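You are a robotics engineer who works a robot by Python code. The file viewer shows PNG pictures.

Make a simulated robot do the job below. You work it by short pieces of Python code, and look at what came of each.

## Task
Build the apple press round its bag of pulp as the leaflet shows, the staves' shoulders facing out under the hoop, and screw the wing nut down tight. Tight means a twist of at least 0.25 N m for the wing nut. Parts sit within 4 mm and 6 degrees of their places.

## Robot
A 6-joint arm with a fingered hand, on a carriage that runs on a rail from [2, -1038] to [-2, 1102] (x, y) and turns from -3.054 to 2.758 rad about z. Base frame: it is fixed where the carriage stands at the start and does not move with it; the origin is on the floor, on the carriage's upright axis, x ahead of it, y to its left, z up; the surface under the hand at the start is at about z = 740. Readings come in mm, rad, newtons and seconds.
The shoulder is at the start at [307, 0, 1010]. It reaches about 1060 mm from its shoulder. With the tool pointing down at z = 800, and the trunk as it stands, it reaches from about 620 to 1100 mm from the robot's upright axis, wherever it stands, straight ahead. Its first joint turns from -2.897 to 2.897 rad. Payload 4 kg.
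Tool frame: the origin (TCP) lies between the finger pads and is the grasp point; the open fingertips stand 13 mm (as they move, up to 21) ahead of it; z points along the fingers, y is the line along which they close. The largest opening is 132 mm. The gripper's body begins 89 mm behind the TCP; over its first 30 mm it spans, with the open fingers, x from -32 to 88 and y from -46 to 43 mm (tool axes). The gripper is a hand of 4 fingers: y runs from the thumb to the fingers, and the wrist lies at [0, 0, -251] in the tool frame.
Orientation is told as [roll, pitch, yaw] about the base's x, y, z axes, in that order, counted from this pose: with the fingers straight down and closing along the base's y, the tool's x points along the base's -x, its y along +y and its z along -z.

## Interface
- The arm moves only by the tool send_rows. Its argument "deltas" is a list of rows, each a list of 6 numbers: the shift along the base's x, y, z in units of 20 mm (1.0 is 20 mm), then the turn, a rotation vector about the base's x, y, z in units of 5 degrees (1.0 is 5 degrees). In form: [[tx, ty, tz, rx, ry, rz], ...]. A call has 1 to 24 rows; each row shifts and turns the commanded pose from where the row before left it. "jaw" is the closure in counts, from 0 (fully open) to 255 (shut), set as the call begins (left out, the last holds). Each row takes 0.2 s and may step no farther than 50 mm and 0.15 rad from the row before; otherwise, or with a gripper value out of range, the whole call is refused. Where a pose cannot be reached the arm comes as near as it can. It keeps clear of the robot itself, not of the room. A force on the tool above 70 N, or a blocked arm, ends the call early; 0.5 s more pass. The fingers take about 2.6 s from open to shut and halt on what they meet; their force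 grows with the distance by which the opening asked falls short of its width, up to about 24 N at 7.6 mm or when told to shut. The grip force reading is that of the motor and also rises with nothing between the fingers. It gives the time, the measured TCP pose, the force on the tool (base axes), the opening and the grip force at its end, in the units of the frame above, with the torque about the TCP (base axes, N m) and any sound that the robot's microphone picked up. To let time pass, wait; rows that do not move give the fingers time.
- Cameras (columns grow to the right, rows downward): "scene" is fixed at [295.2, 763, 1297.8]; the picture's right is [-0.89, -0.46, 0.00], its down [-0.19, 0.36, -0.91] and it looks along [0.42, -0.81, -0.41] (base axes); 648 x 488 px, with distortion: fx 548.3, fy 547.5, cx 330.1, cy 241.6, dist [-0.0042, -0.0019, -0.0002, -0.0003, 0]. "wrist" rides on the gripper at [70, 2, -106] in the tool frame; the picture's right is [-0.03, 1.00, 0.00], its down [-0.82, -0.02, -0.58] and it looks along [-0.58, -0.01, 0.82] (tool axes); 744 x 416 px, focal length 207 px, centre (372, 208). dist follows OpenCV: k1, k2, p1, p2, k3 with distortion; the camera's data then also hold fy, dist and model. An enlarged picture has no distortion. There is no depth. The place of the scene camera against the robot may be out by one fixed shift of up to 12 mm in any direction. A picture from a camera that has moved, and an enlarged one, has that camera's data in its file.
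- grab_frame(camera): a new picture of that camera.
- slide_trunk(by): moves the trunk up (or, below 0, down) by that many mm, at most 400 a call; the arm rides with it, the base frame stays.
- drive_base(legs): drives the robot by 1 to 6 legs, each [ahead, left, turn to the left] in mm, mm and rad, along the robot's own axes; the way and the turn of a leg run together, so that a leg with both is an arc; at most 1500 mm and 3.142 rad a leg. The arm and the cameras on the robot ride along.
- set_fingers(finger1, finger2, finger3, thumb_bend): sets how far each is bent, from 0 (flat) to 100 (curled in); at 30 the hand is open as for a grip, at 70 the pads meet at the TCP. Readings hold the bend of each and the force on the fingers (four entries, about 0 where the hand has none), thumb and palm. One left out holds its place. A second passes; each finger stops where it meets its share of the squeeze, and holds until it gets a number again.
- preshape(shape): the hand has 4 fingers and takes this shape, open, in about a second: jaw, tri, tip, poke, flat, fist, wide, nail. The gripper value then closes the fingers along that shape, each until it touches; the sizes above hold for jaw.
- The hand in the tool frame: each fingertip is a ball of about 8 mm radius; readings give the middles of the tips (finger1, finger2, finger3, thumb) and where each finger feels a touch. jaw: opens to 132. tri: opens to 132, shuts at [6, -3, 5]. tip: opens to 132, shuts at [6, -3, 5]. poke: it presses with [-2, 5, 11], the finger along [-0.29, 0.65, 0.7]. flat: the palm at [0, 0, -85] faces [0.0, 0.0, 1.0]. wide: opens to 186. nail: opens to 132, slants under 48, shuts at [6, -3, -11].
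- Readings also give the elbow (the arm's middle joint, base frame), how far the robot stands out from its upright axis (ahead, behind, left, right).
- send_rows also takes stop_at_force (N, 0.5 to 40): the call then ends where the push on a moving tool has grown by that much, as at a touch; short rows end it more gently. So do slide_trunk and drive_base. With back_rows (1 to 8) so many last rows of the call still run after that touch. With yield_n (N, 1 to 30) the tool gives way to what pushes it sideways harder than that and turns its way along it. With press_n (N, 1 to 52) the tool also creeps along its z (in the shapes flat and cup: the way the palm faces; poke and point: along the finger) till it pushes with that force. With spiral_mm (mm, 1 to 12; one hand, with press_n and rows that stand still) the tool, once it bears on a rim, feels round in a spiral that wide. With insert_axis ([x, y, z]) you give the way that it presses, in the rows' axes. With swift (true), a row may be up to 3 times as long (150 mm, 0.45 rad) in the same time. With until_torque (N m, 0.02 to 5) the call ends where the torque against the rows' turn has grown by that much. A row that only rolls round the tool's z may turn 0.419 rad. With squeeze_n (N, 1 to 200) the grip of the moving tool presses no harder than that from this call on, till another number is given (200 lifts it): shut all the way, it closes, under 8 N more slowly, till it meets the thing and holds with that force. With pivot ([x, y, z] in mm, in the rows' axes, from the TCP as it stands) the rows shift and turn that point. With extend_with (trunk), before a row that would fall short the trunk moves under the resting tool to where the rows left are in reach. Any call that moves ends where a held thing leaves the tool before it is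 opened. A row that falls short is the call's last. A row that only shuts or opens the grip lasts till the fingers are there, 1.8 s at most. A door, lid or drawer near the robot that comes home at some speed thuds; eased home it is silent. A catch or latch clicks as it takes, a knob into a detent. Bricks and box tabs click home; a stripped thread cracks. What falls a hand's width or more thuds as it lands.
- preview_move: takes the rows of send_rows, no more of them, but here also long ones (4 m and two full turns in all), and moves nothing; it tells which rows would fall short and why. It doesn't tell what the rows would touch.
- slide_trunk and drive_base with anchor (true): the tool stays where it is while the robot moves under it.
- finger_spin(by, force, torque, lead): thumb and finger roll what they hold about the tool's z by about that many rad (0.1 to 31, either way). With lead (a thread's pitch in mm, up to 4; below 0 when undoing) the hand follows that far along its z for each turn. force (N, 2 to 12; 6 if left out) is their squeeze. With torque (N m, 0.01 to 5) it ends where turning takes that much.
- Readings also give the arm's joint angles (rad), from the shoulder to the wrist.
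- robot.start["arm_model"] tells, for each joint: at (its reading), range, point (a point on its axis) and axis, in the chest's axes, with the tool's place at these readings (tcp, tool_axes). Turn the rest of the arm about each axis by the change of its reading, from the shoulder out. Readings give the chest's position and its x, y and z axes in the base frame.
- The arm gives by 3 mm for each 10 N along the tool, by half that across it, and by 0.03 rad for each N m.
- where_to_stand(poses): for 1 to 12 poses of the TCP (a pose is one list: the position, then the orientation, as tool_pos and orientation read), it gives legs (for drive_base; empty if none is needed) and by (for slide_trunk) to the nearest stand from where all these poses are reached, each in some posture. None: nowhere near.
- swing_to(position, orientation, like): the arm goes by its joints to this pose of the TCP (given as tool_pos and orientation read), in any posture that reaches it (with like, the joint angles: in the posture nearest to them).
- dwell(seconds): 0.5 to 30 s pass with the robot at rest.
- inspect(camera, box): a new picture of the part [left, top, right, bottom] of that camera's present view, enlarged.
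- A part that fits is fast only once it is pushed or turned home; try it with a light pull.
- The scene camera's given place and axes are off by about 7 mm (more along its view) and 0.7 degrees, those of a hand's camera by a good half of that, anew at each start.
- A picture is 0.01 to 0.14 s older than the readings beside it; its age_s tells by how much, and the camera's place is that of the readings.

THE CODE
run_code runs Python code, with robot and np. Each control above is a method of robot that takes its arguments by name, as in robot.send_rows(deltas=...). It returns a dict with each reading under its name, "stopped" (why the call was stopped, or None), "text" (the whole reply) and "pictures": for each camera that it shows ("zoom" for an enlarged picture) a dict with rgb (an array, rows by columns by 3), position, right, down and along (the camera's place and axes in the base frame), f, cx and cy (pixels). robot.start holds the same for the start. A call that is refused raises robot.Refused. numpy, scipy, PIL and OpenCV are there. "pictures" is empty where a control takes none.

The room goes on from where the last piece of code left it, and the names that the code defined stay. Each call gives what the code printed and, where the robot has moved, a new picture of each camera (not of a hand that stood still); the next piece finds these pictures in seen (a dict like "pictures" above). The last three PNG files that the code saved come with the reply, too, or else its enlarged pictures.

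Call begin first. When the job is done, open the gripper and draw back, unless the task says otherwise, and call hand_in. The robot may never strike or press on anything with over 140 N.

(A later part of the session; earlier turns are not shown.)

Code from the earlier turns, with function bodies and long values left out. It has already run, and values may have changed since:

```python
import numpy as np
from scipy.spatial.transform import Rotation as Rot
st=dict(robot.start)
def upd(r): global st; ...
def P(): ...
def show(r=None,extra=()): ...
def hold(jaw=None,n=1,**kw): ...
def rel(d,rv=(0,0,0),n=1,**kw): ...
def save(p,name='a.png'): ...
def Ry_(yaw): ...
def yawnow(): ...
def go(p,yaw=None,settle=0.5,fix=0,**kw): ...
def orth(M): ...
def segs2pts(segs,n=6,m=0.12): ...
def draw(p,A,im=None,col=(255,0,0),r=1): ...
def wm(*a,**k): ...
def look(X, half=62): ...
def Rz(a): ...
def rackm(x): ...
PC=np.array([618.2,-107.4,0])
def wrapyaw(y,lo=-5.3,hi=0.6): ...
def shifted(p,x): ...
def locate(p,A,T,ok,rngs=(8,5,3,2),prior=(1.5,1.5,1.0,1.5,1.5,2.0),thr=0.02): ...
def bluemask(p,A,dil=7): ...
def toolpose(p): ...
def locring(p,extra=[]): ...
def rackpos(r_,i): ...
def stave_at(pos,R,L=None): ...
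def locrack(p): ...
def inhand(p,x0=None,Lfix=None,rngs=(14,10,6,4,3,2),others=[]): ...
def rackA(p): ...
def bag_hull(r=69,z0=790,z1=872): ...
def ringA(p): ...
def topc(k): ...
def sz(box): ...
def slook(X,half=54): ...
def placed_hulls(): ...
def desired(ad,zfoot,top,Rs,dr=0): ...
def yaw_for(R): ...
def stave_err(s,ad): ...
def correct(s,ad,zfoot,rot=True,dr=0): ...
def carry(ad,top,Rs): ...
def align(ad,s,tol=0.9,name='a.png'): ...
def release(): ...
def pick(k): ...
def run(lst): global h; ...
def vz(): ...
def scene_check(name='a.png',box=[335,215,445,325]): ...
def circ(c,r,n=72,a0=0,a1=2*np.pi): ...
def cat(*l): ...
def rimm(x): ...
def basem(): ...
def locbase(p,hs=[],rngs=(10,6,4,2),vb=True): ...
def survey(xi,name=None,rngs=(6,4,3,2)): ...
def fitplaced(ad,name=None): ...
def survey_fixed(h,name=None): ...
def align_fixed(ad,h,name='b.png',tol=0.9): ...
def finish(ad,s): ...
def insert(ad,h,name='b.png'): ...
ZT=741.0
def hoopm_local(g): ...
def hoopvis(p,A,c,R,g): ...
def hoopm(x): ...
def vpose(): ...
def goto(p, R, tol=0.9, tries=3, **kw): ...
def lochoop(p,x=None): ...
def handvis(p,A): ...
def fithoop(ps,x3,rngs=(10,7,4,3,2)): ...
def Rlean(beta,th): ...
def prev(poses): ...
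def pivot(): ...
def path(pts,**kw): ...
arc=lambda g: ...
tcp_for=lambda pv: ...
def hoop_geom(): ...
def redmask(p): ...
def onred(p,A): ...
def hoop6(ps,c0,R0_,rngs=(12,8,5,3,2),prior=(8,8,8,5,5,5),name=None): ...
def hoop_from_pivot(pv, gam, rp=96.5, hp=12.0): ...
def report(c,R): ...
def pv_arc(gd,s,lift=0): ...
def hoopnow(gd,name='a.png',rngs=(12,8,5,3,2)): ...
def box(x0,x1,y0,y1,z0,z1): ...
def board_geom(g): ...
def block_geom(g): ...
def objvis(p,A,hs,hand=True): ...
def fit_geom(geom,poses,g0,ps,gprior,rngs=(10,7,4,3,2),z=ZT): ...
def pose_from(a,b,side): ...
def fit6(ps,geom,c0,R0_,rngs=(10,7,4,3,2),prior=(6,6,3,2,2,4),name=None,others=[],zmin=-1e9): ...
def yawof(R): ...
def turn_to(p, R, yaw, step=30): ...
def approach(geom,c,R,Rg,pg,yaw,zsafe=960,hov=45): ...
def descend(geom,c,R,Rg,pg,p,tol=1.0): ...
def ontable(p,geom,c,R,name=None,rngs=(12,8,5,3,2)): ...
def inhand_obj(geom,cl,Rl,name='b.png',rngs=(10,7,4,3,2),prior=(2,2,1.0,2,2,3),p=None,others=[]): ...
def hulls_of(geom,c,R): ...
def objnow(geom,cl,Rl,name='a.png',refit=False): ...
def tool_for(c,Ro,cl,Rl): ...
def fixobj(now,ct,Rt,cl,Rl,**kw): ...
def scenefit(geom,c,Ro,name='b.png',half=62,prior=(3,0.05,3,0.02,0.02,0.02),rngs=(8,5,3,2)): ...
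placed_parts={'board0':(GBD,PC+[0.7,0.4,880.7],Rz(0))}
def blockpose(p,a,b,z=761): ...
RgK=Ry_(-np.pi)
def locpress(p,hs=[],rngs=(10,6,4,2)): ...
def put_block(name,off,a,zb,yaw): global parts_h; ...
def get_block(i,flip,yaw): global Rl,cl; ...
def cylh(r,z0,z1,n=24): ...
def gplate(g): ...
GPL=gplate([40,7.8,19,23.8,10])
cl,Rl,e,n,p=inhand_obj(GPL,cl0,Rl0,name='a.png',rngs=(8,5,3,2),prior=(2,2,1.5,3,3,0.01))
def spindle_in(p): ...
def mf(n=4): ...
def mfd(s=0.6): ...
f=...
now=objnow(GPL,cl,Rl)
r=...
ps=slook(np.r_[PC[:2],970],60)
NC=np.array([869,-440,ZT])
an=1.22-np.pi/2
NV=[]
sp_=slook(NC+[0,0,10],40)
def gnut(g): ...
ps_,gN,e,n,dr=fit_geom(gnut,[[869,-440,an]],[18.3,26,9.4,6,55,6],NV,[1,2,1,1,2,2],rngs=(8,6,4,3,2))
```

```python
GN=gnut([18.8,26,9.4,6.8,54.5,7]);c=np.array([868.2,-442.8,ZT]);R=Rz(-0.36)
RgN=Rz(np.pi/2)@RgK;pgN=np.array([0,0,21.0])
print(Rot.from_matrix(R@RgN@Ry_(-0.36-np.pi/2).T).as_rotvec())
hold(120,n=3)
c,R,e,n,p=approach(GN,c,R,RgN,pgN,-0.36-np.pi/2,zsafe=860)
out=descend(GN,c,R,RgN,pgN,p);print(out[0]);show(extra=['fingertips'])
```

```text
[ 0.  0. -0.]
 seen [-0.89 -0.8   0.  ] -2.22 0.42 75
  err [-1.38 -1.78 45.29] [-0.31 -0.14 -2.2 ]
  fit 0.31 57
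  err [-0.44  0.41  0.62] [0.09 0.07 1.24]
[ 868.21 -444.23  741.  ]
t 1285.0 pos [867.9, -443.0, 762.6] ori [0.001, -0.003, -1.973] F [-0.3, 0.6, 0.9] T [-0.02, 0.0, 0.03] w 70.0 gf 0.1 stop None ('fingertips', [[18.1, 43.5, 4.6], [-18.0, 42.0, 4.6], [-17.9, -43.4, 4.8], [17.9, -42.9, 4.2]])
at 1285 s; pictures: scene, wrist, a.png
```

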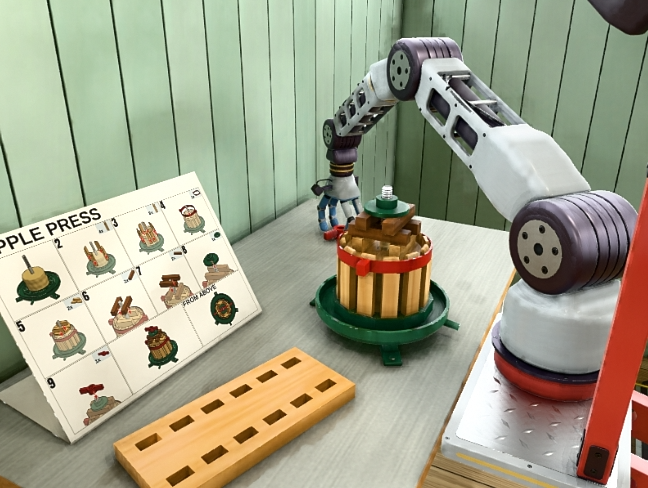

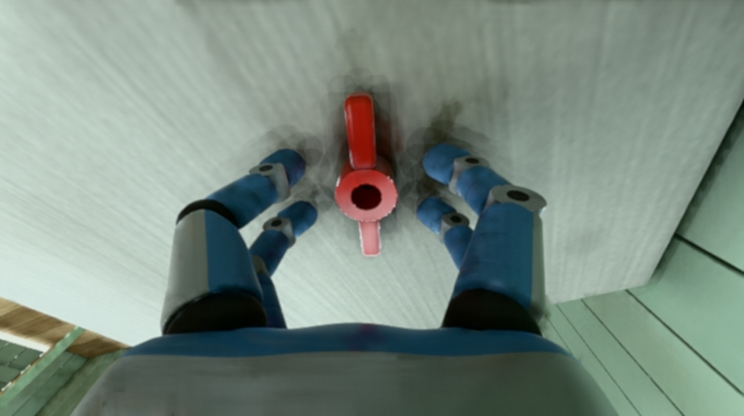

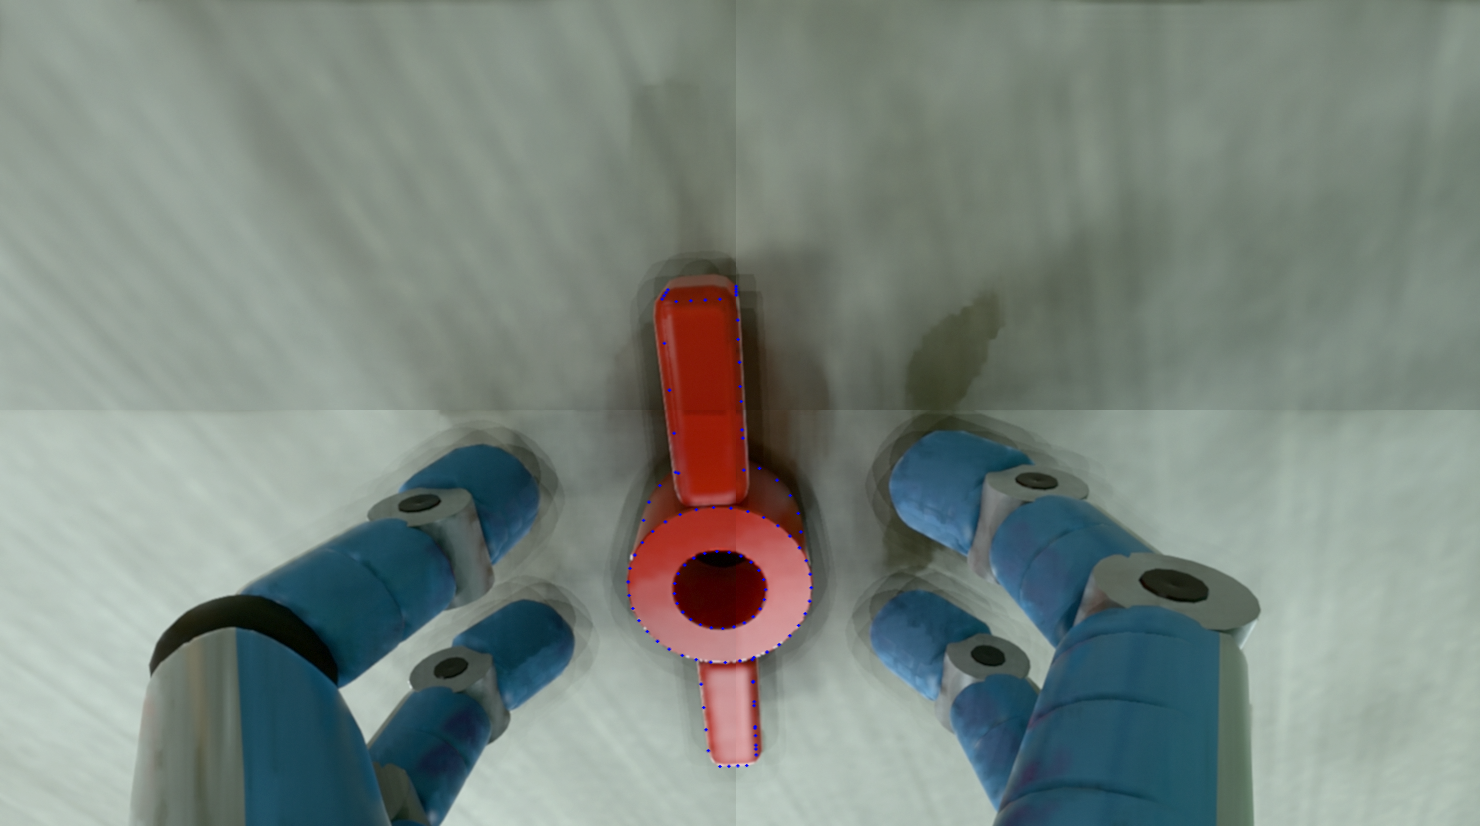

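```python
rel([0,0,0],[0,0,0.033],n=1);upd(robot.dwell(seconds=0.5))
c,R=out;p=wm(126,0,2,2);c,R,e,n=ontable(p,GN,c,R,None,(8,5,3,2));tp,Rt=toolpose(p);cl0,Rl0=Rt.T@(c-tp),Rt.T@R;print(cl0,np.degrees(Rot.from_matrix(Rl0@RgN).as_rotvec()),e,n)
hold(185,n=4);show(extra=['fingertips','finger forces','mean force'])
hold(255,n=6);show(extra=['fingertips','finger forces','mean force'])
cl,Rl,e,n,p=inhand_obj(GN,cl0,Rl0,name='a.png',rngs=(8,5,3,2),prior=(2,2,0.5,1,1,3));print(cl,np.degrees(Rot.from_matrix(Rl@RgN).as_rotvec()),e,n)
save(slook(c+[0,0,20],45),'b.png')
```

```text
[ 0.16  0.38 20.93] [0.19 0.06 0.72] 0.45 60
t 1287.6 pos [867.9, -443.0, 762.6] ori [0.002, -0.001, -1.94] F [0.1, 0.4, 1.1] T [-0.01, -0.03, -0.02] w 36.8 gf 0.0 stop None ('fingertips', [[17.6, 26.0, 5.2], [-17.5, 26.6, 4.6], [-17.6, -25.9, 5.9], [17.4, -26.3, 5.0]]) ('finger forces', [0.0, 0.0, 0.0, 0.1, 0.1, 0.0]) ('mean force', [0.19, 0.02, 0.02])
t 1290.0 pos [868.5, -443.7, 762.4] ori [0.002, -0.001, -1.94] F [-0.5, 0.2, -0.3] T [0.03, 0.02, -0.01] w 15.9 gf 16.6 stop None ('fingertips', [[18.6, 14.6, 4.8], [-18.4, 15.2, 3.8], [-18.2, -13.3, 4.2], [19.0, -14.9, 4.9]]) ('finger forces', [16.0, 14.8, 15.4, 0.1, 14.1, 0.0]) ('mean force', [-0.23, 0.14, -0.18])
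[ 1.04  1.53 18.89] [-2.1   0.81  0.57] 0.3 54
at 1290 s; pictures: scene, wrist, a.png, b.png
```

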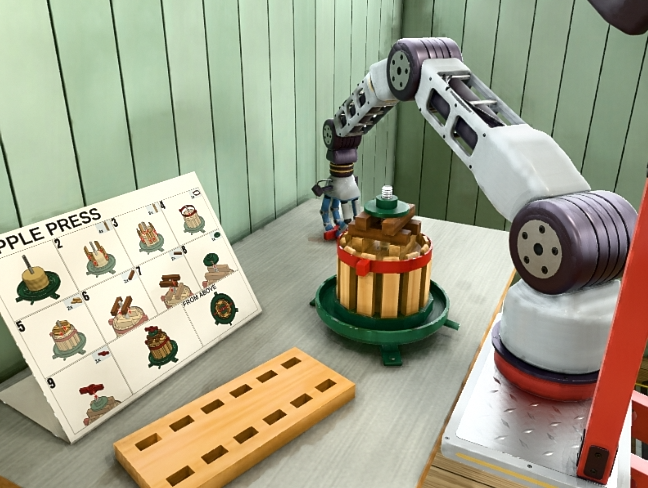

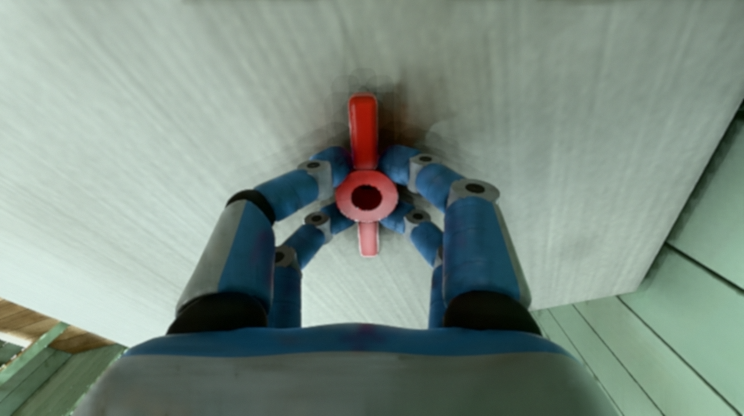

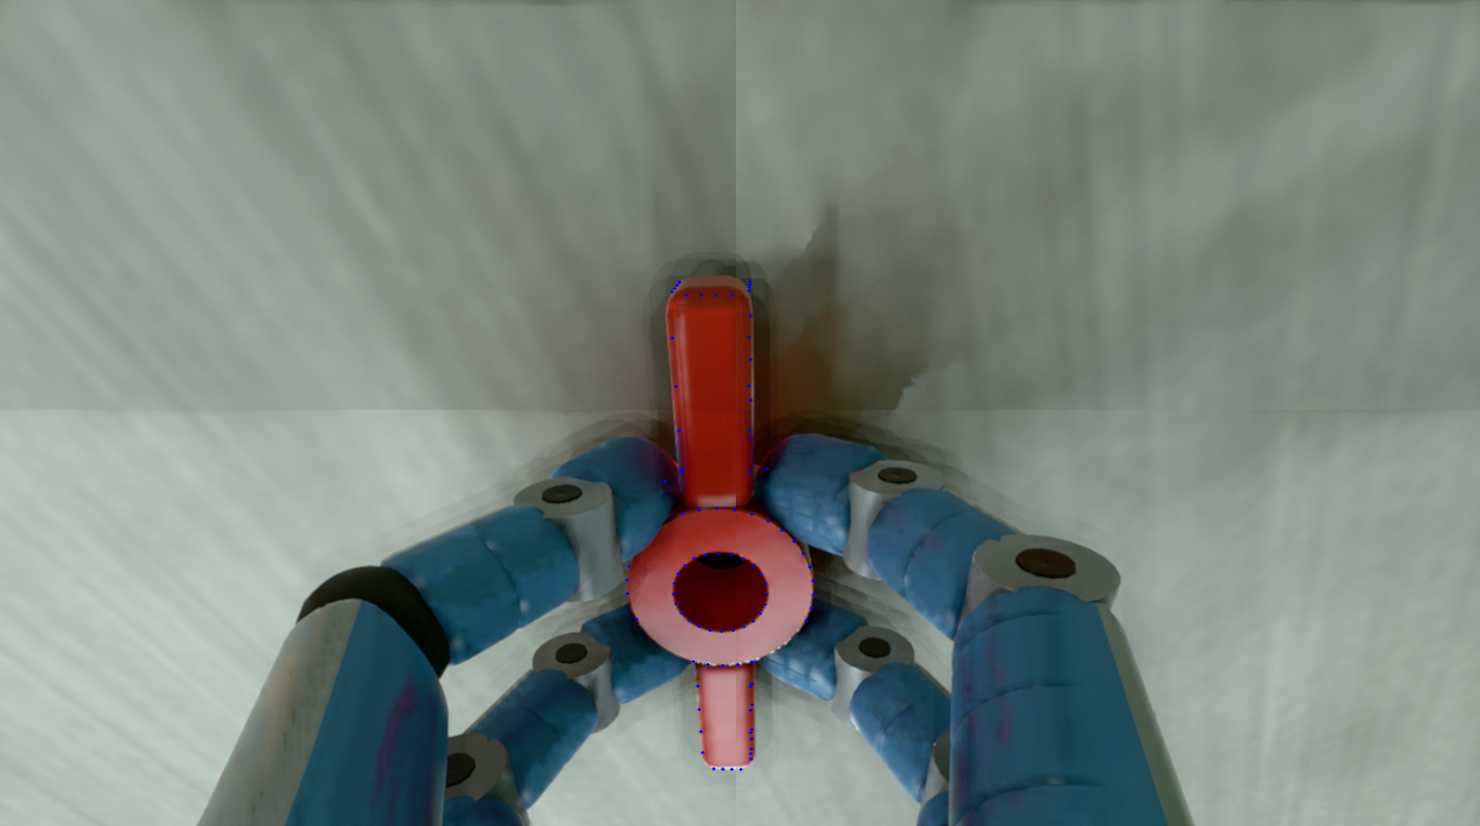

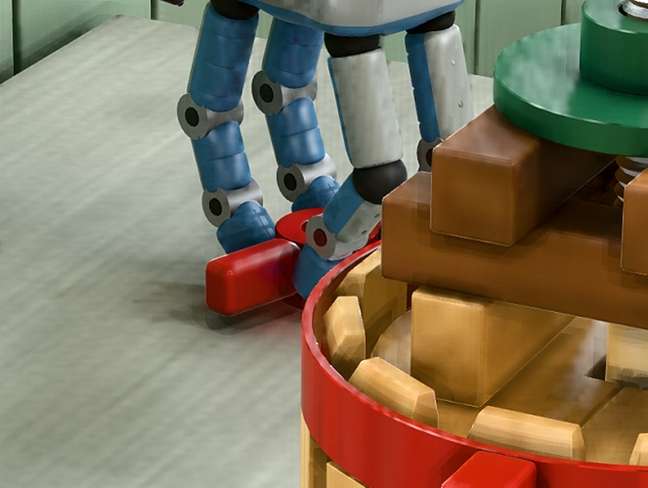

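```python
pre=p
cl,Rl,e,n,_=inhand_obj(GN,cl0,Rl0,name=None,rngs=(8,5,3,2),prior=(2,2,0.03,0.005,0.005,3),p=pre);print(cl,np.degrees(Rot.from_matrix(Rl@RgN).as_rotvec()),e,n)
rel([0,0,15],n=5);f=mfd(1);show(extra=['fingertips','finger forces','mean force'])
rel([0,0,100],n=5);upd(robot.dwell(seconds=0.5))
cl2,Rl2,e,n,p=inhand_obj(GN,cl,Rl,name='a.png',rngs=(8,5,3,2),prior=(2,2,0.03,0.005,0.005,3));print(cl2,np.degrees(Rot.from_matrix(Rl2@RgN).as_rotvec()),e,n)
save((pre['rgb'][200:,500:950].astype(int)//2+p['rgb'][200:,500:950]//2).astype(np.uint8),'b.png')
```

```text
[-0.21  0.56 20.93] [0.19 0.06 0.88] 0.31 38
t 1293.0 pos [867.5, -443.8, 776.9] ori [0.002, -0.001, -1.94] F [-0.1, 0.0, -3.0] T [0.03, 0.01, 0.01] w 15.8 gf 24.2 stop None ('fingertips', [[18.6, 14.6, 4.8], [-17.8, 14.9, 4.3], [-16.8, -13.1, 3.5], [19.2, -13.2, 4.1]]) ('finger forces', [23.3, 22.3, 22.8, 0.0, 23.1, 0.0]) ('mean force', [-0.26, 0.1, -3.0])
[ 0.44  0.77 19.61] [0.19 0.06 0.41] 0.42 40
at 1295 s; pictures: scene, wrist, a.png, b.png
```

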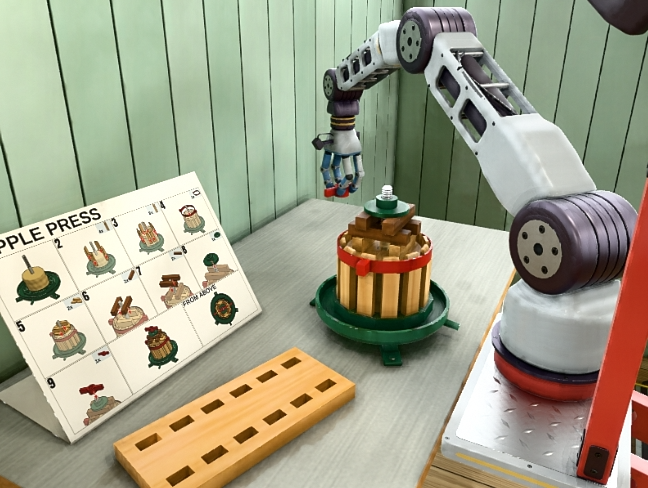

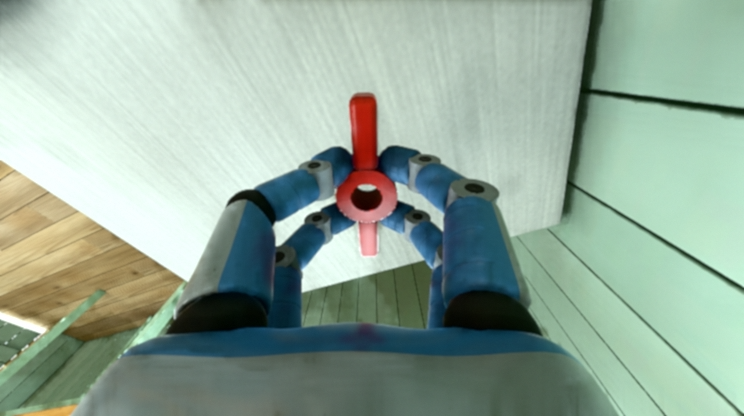

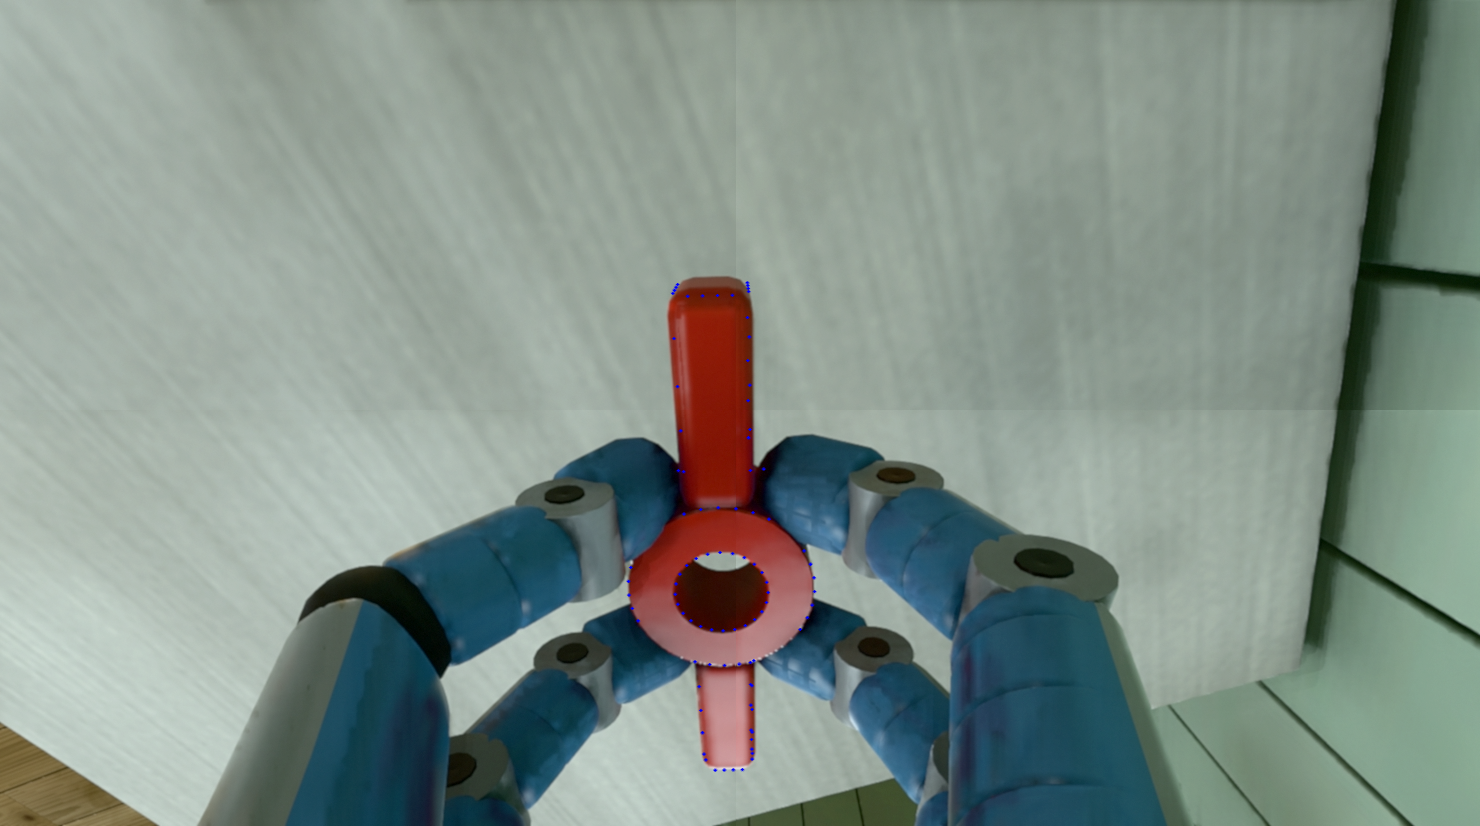

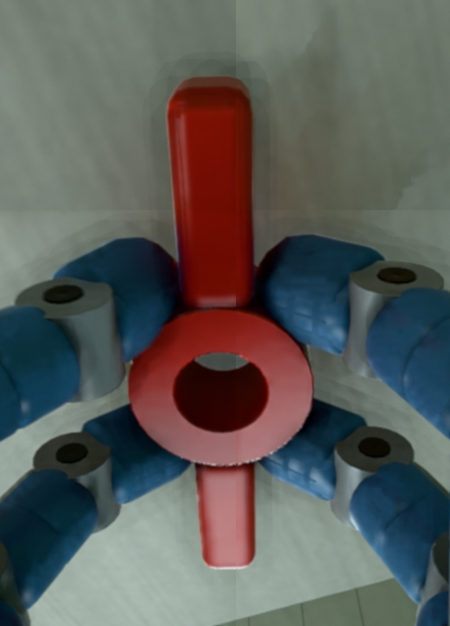

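```python
cl=(cl+cl2)/2;Rl=orth(Rl+Rl2)
go(np.r_[P()[:2],1080],settle=0,step=25)
SP=PC[:2]+[0.5,-0.7]
go(np.r_[SP,1080],-1.215,step=25)
ims=[]
for yaw in [-1.215,0.356]:
    go(np.r_[SP,P()[2]],yaw)
    goto(np.r_[SP,1023]-Ry_(yaw)@cl,Ry_(yaw),stop_at_force=3)
    now=objnow(GN,cl,Rl);tp,Rt=vpose();print(tp+Rt@cl-PC)
    ps=slook(np.r_[PC[:2],1020],45)
    c2,R2,e,n=fit6([ps],GN,now[0],now[1],(6,4,3,2),(2,2,2,3,3,3),None);print(c2-PC,np.degrees(Rot.from_matrix(R2).as_euler('xyz')),e,n)
    A=GN[0][0]@now[1].T+now[0];ims.append(draw(ps,A[objvis(ps,A,hulls_of(GN,now[0],now[1]))],col=(0,0,255)))
save(np.hstack(ims),'c.png')
```

```text
obj [  -0.33   -1.36 1023.26] rpy [ 0.23  0.08 19.81] loc [-0.41 -1.62  0.07  4.17  0.15  0.03] 0.33 165
[  -0.1    -0.35 1023.09]
[  -6.95   16.1  1028.53] [ 0.62  0.34 19.5 ] 0.2 58
  obj [   1.57   -2.83 1023.44] rpy [ -0.28   0.11 109.77] loc [ 0.29 -4.52  0.68  8.68  0.41  4.58] 0.32 174
[   1.49    0.15 1023.4 ]
[  -4.52   15.75 1028.17] [ -0.56   0.77 114.13] 0.45 73
at 1314 s; pictures: scene, wrist, a.png, c.png
```

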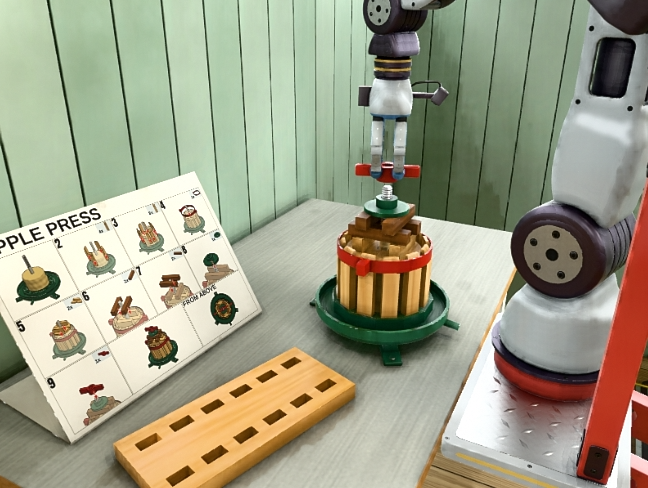

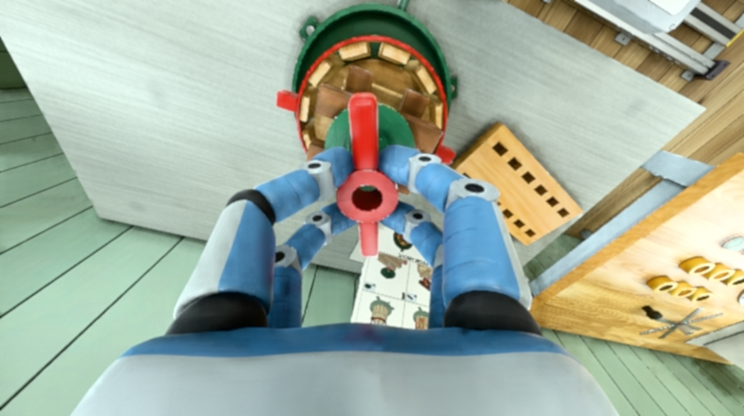

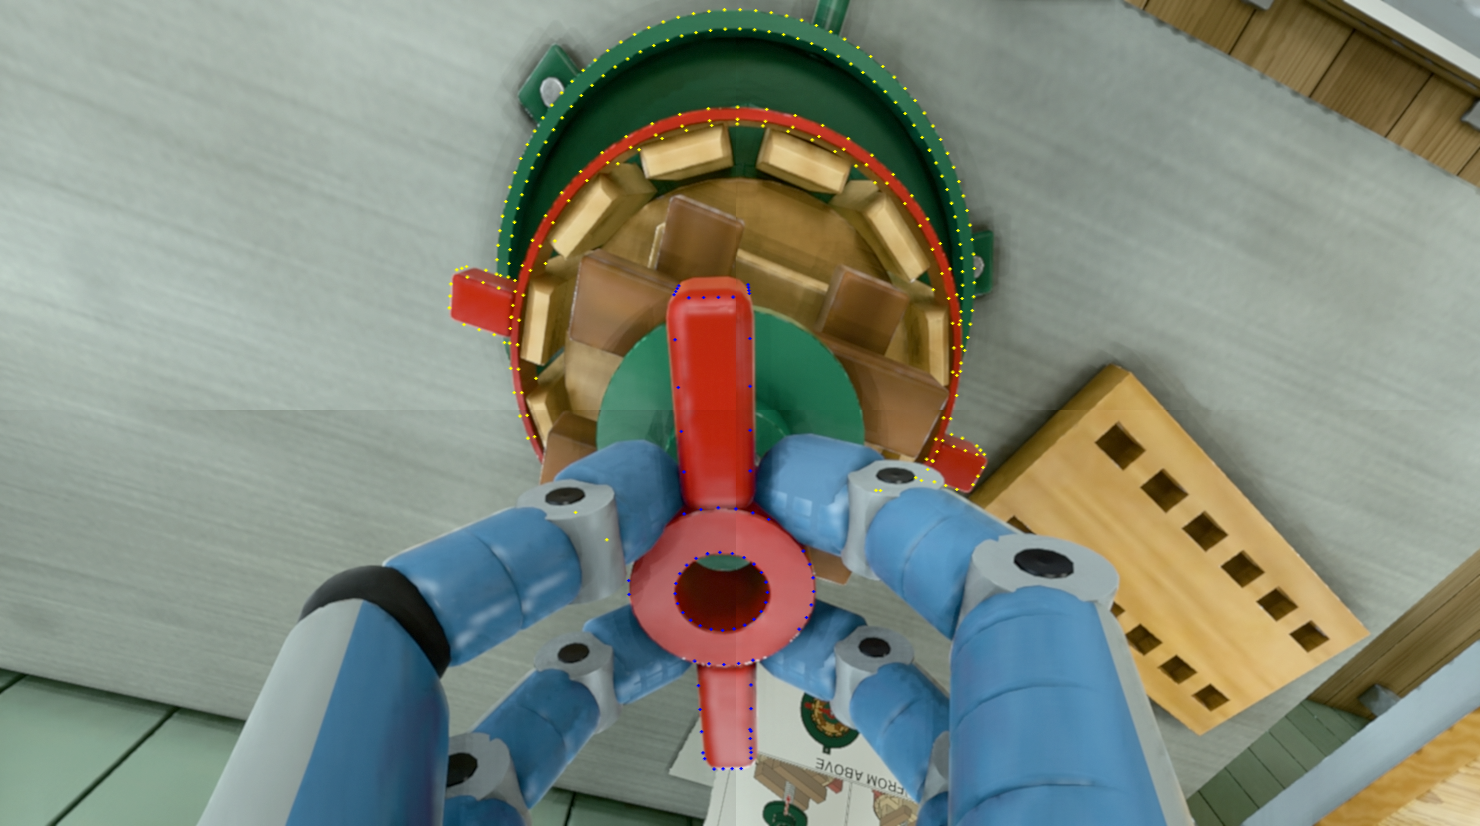

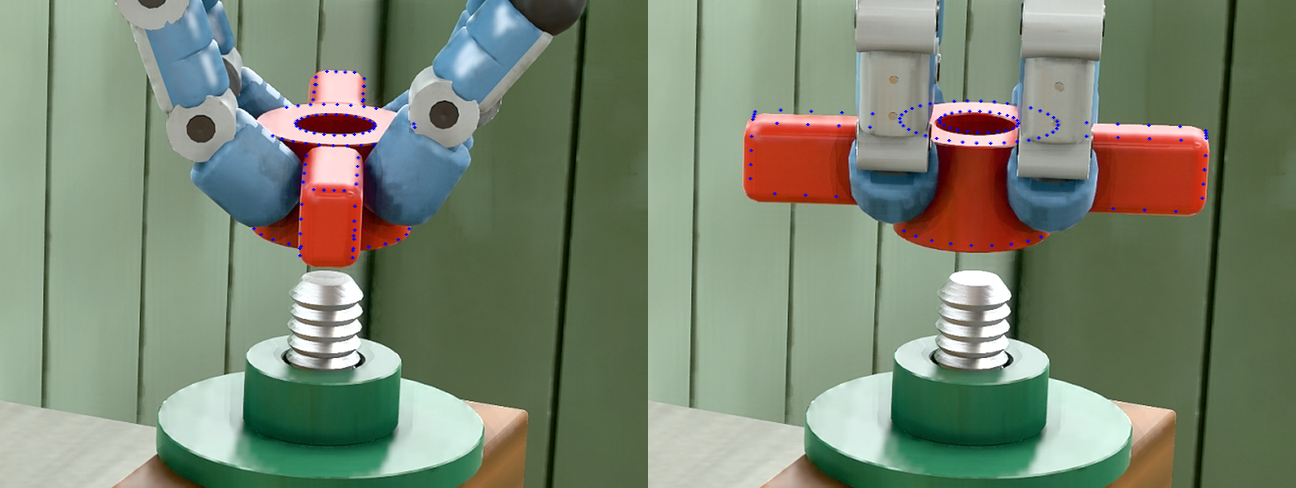

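```python
go(np.r_[P()[:2],P()[2]],0.85)
goto(np.r_[SP,1016]-Ry_(0.85)@cl,Ry_(0.85),tol=0.7,stop_at_force=3)
now=objnow(GN,cl,Rl);tp,Rt=vpose();print(tp+Rt@cl-PC,st['joint angles'])
f0=mfd(1);print(f0,st['wrist_torque'])
r=rel([0,0,-12],n=16,stop_at_force=4);show();print(r['text'][-300:]);print(mfd()-f0,st['wrist_torque']);tp,Rt=vpose();print(tp+Rt@cl-PC)
save(slook(np.r_[PC[:2],1012],45),'c.png')
```

```text
obj [   0.72   -3.63 1015.92] rpy [ -0.39  -0.48 137.73] loc [ 0.33 -4.43  0.52 12.11  0.51  0.12] 0.27 157
[   0.26   -0.8  1015.07] [0.347, -0.129, 0.0, 2.211, 0.002, 1.063, -2.766]
[ 0.27  0.19 -2.76] [0.0, -0.01, 0.03]
t 1323.2 pos [617.9, -110.0, 1029.4] ori [0.007, -0.002, 0.842] F [1.0, 1.7, -2.4] T [0.03, 0.03, -0.02] w 15.9 gf 23.9 stop stopped in row 10: the force on the tool changed by as much as was asked; the commanded pose now lies on the row's line, as far along as the tool got
stands out: [678.0, 300.0, 1326.0, 1275.0]
chest position: [307.2, 5.7, 1010.2]
chest axes: [[1.0, -0.0039, 0.0], [0.0039, 1.0, 0.0], [0.0, 0.0, 1.0]]
stopped in row 10: the force on the tool changed by as much as was asked; the commanded pose now lies on the row's line, as far along as the tool got
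[-0.58  1.48  0.42] [0.04, 0.03, 0.0]
[  -0.62   -2.65 1010.2 ]
at 1324 s; pictures: scene, wrist, a.png, c.png
```

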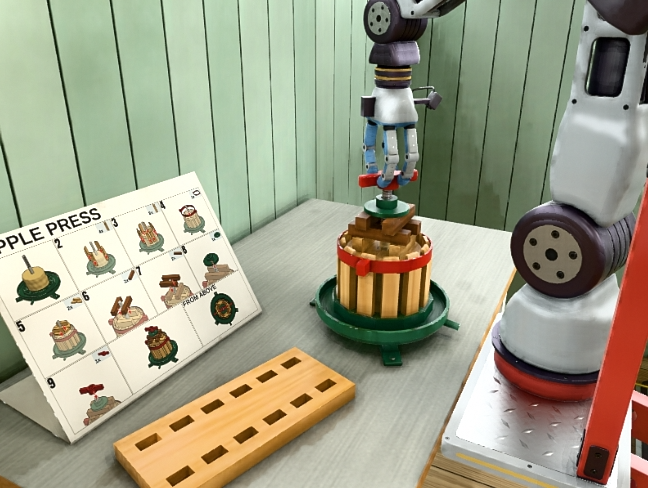

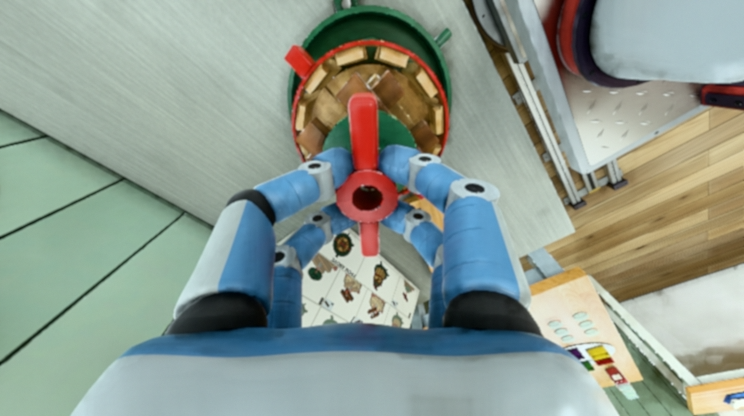

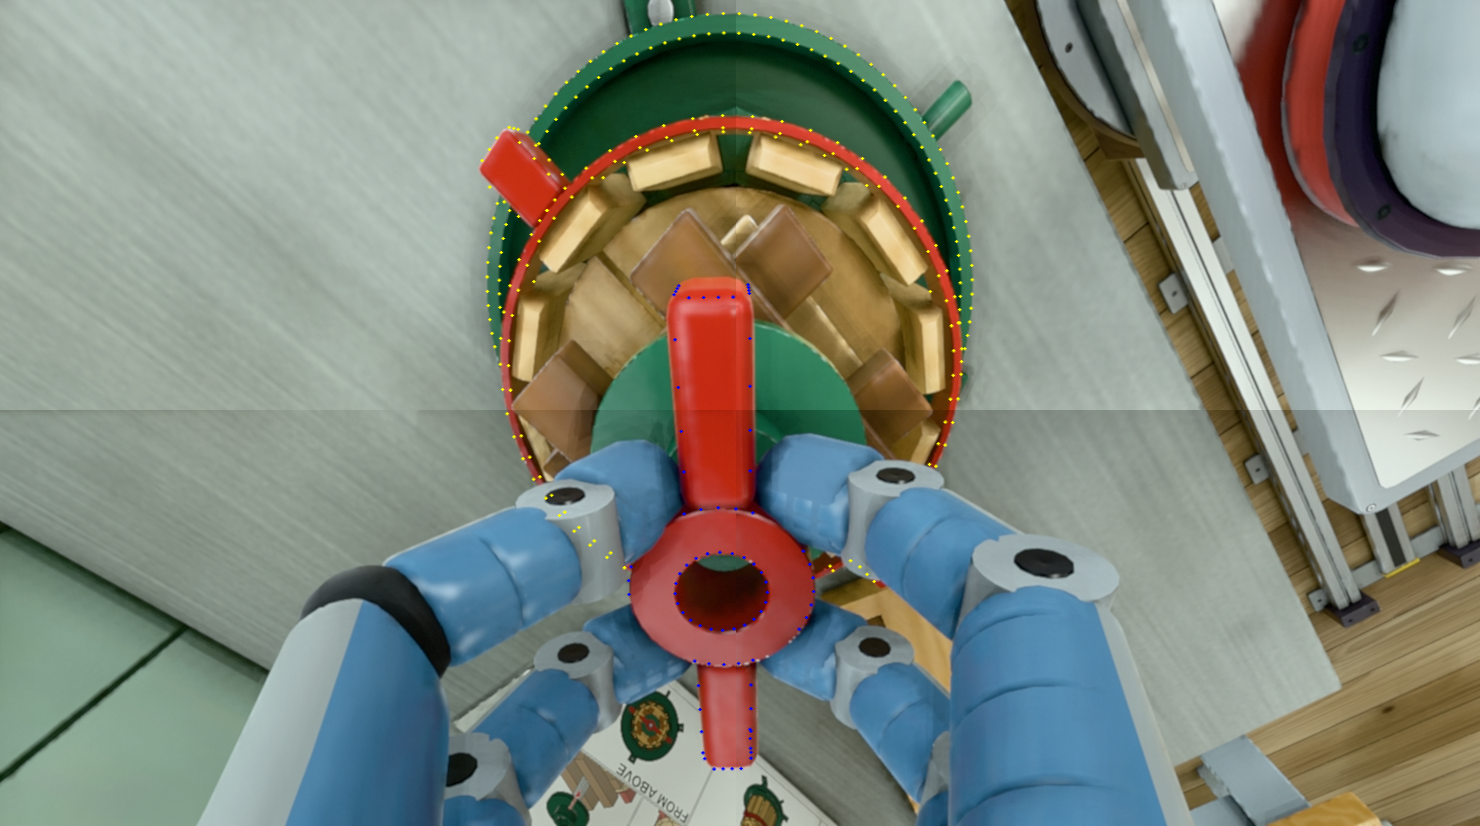

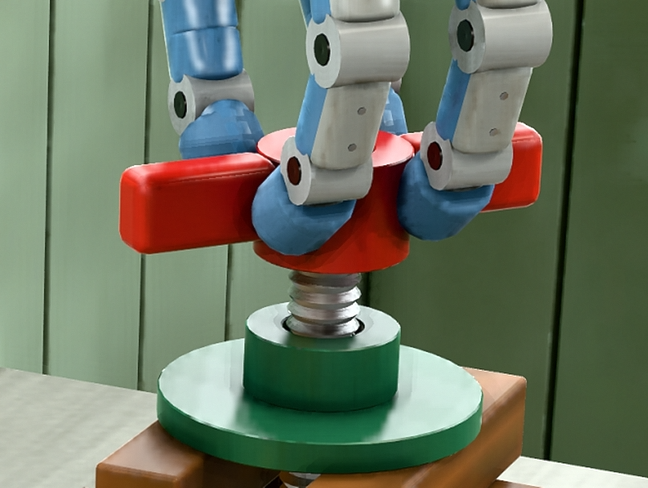

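```python
def stat(tag=''):
    f=mfd(0.6)-f0;tp,Rt=vpose();print(tag,'nut',np.round(tp+Rt@cl-np.r_[PC[:2],0],2),'yaw',round(yawnow(),3),'dF',np.round(f,1),'T',st['wrist_torque'],[l for l in st['text'].split('\n') if 'sound' in l.lower() or 'heard' in l.lower()]);return f
rel([0.6,1.8,0.5],n=2);stat()
r=rel([0,0,-6],n=10,stop_at_force=4);print(r['stopped']);stat()
now=objnow(GN,cl,Rl)
save(slook(np.r_[PC[:2],1012],45),'c.png')
```

```text
nut [   0.54   -0.78 1010.12] yaw 0.842 dF [-0.5 -0.3  0.2] T [-0.04, -0.04, -0.03] []
stopped in row 8: the force on the tool changed by as much as was asked; the commanded pose now lies on the row's line, as far along as the tool got
 nut [  -0.02   -0.26 1005.37] yaw 0.842 dF [-2.9 -1.7 -0.1] T [0.06, -0.02, -0.01] []
  obj [   0.3    -2.76 1005.4 ] rpy [ -0.42  -0.55 137.9 ] loc [ 0.52 -4.37 -1.13 11.52  0.08  4.43] 0.32 146
at 1328 s; pictures: scene, wrist, a.png, c.png
```

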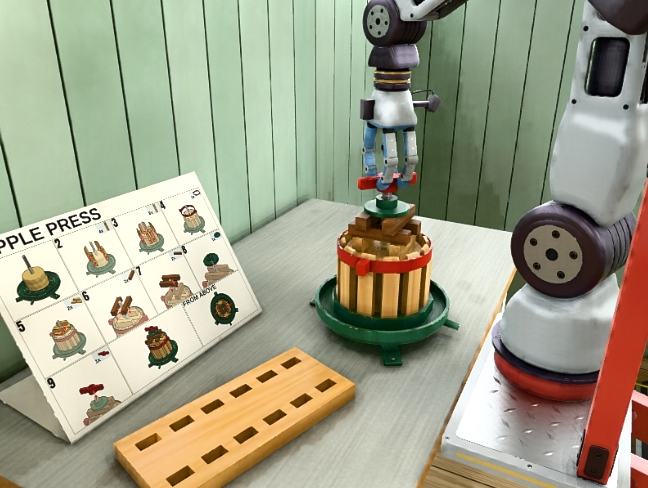

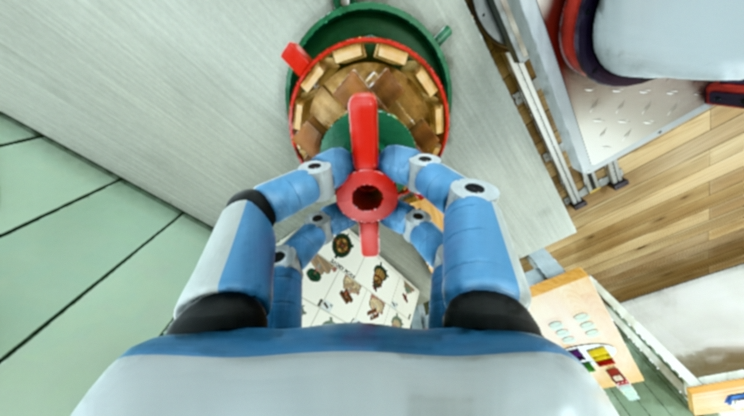

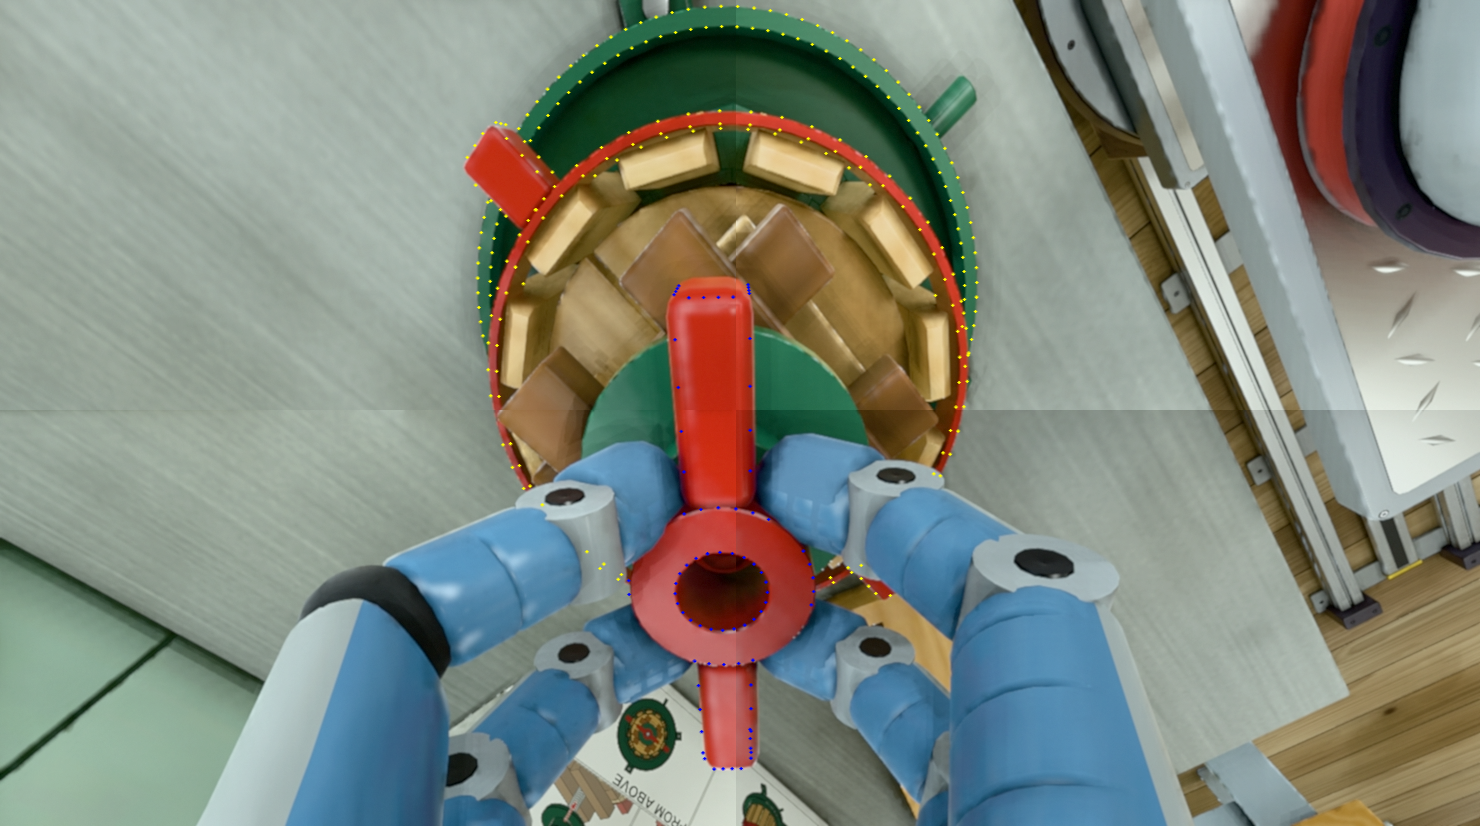

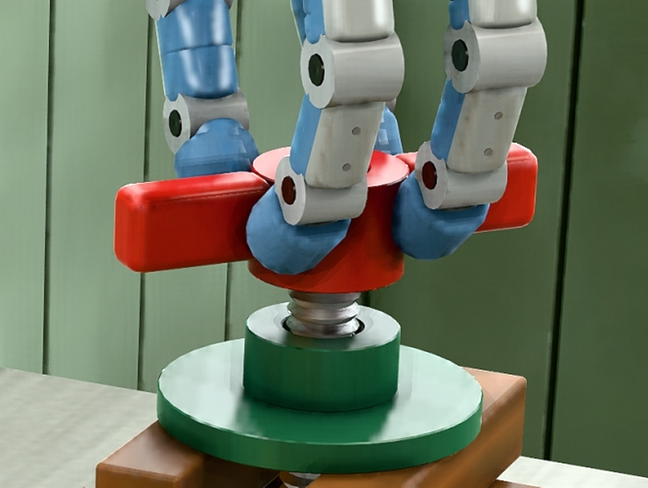

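```python
rel([-0.5,-0.3,0],n=1);f=stat()
for k in range(4):
    r=rel([0,0,-3],n=5,stop_at_force=5);print(r['stopped']);f=stat()
    if f[2]>2.5: break
    if np.linalg.norm(f[:2])>1.5: rel(np.r_[f[:2]*0.15,0],n=1)
save(slook(np.r_[PC[:2],1012],45),'c.png')
```

```text
nut [  -0.01   -0.26 1005.37] yaw 0.842 dF [-3.8 -2.5 -0.6] T [0.05, -0.03, -0.06] []
stopped in row 5: the force on the tool changed by as much as was asked; the commanded pose now lies on the row's line, as far along as the tool got
 nut [  -1.02   -1.11 1004.99] yaw 0.842 dF [-1.7  2.   0.1] T [0.17, 0.01, 0.0] []
stopped in row 4: the force on the tool changed by as much as was asked; the commanded pose now lies on the row's line, as far along as the tool got
 nut [  -1.1    -0.92 1005.02] yaw 0.842 dF [-0.4 -0.5 -0.1] T [0.11, 0.01, 0.0] []
stopped in row 4: the force on the tool changed by as much as was asked; the commanded pose now lies on the row's line, as far along as the tool got
 nut [  -0.07   -0.85 1004.57] yaw 0.843 dF [ 0.9  1.1 -0.3] T [0.13, 0.01, -0.01] []
stopped in row 5: the force on the tool changed by as much as was asked; the commanded pose now lies on the row's line, as far along as the tool got
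 nut [  -0.02   -0.8  1004.59] yaw 0.843 dF [-0.2 -0.6  0. ] T [0.11, 0.03, 0.02] []
at 1338 s; pictures: scene, wrist, c.png
```

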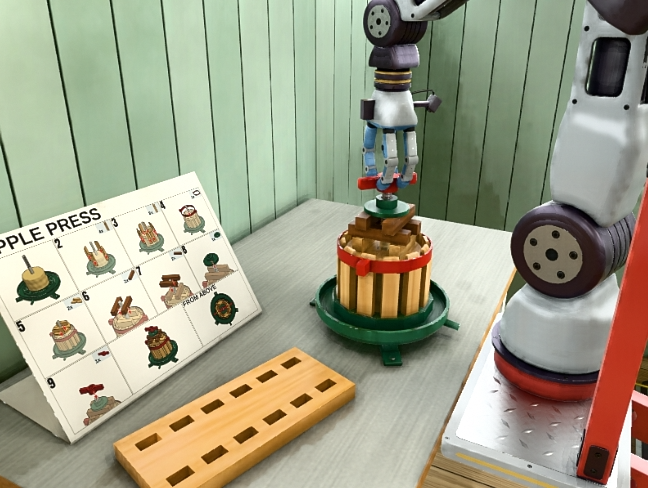

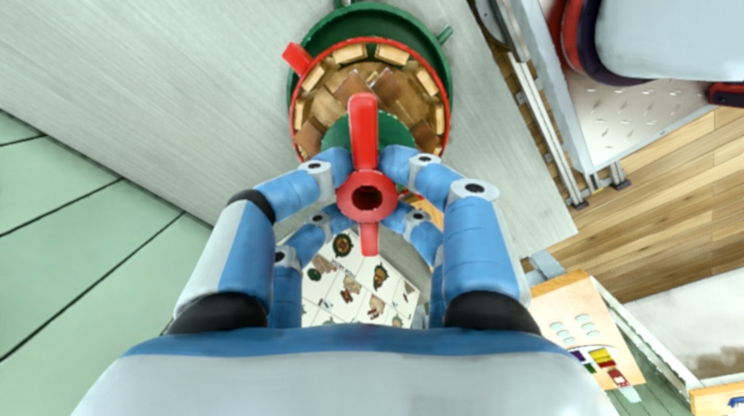

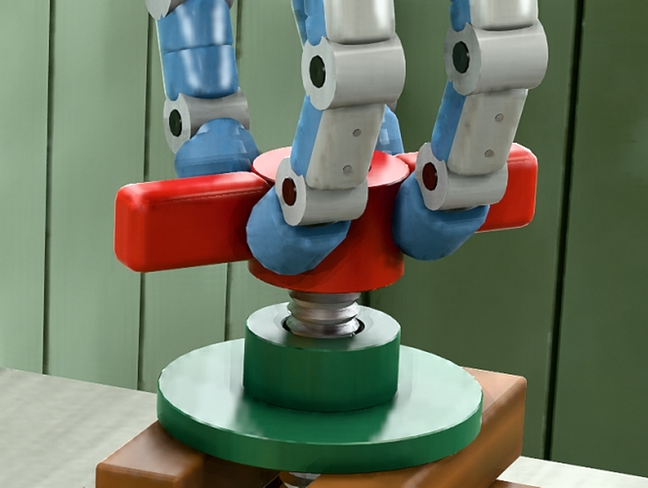

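```python
r=rel([0,0,0],[0,0,-1.6],n=16,press_n=3,until_torque=0.2);print(r['text']);stat()
r=rel([0,0,0],[0,0,-1.6],n=16,press_n=3,until_torque=0.2);print(r['stopped']);stat()
save(slook(np.r_[PC[:2],1012],45),'c.png')
```

```text
time: 1341.5
tool_pos: [617.7, -108.2, 1023.6]
orientation: [0.002, -0.002, -0.751]
ft_force: [-4.8, 1.3, -0.1]
wrist_torque: [0.02, -0.04, 0.02]
grip_width: 15.7
grip_force: 23.7
shape: jaw
bend: [66.0, 67.0, 67.0, 66.0]
finger forces: [28.9, 27.6, 27.5, 0.0, 31.0, 0.0]
fingertips: [[17.7, 15.8, 4.4], [-17.3, 15.8, 4.7], [-16.8, -13.1, 3.5], [19.2, -12.8, 4.2]]
touch: [[14.9, 12.2, 6.3], [-15.4, 12.0, 6.4], [-16.2, -9.9, 5.7], [15.3, -10.4, 2.6]]
joint angles: [0.346, -0.122, 0.0, 2.239, 0.0, 1.025, -1.171]
elbow: [296.4, 10.5, 1435.0]
joints allow a turn about the tool's z of: [4.189, -1.745]
trunk travel left (down, up): [-325.0, 303.0]
robot x, y, heading: [6.0, 8.7, -0.004]
stands out: [677.0, 300.0, 1326.0, 1275.0]
chest position: [307.0, 5.8, 1010.3]
chest axes: [[1.0, -0.0038, 0.0001], [0.0038, 1.0, 0.0], [-0.0001, 0.0, 1.0]]
 nut [  -0.39   -0.61 1003.49] yaw -0.751 dF [-5.   0.7  3.5] T [-0.03, -0.03, 0.0] []
None
 nut [   0.01   -0.08 1003.02] yaw -2.358 dF [-5.   1.8  3. ] T [-0.09, 0.08, 0.03] []
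at 1346 s; pictures: scene, wrist, c.png
```

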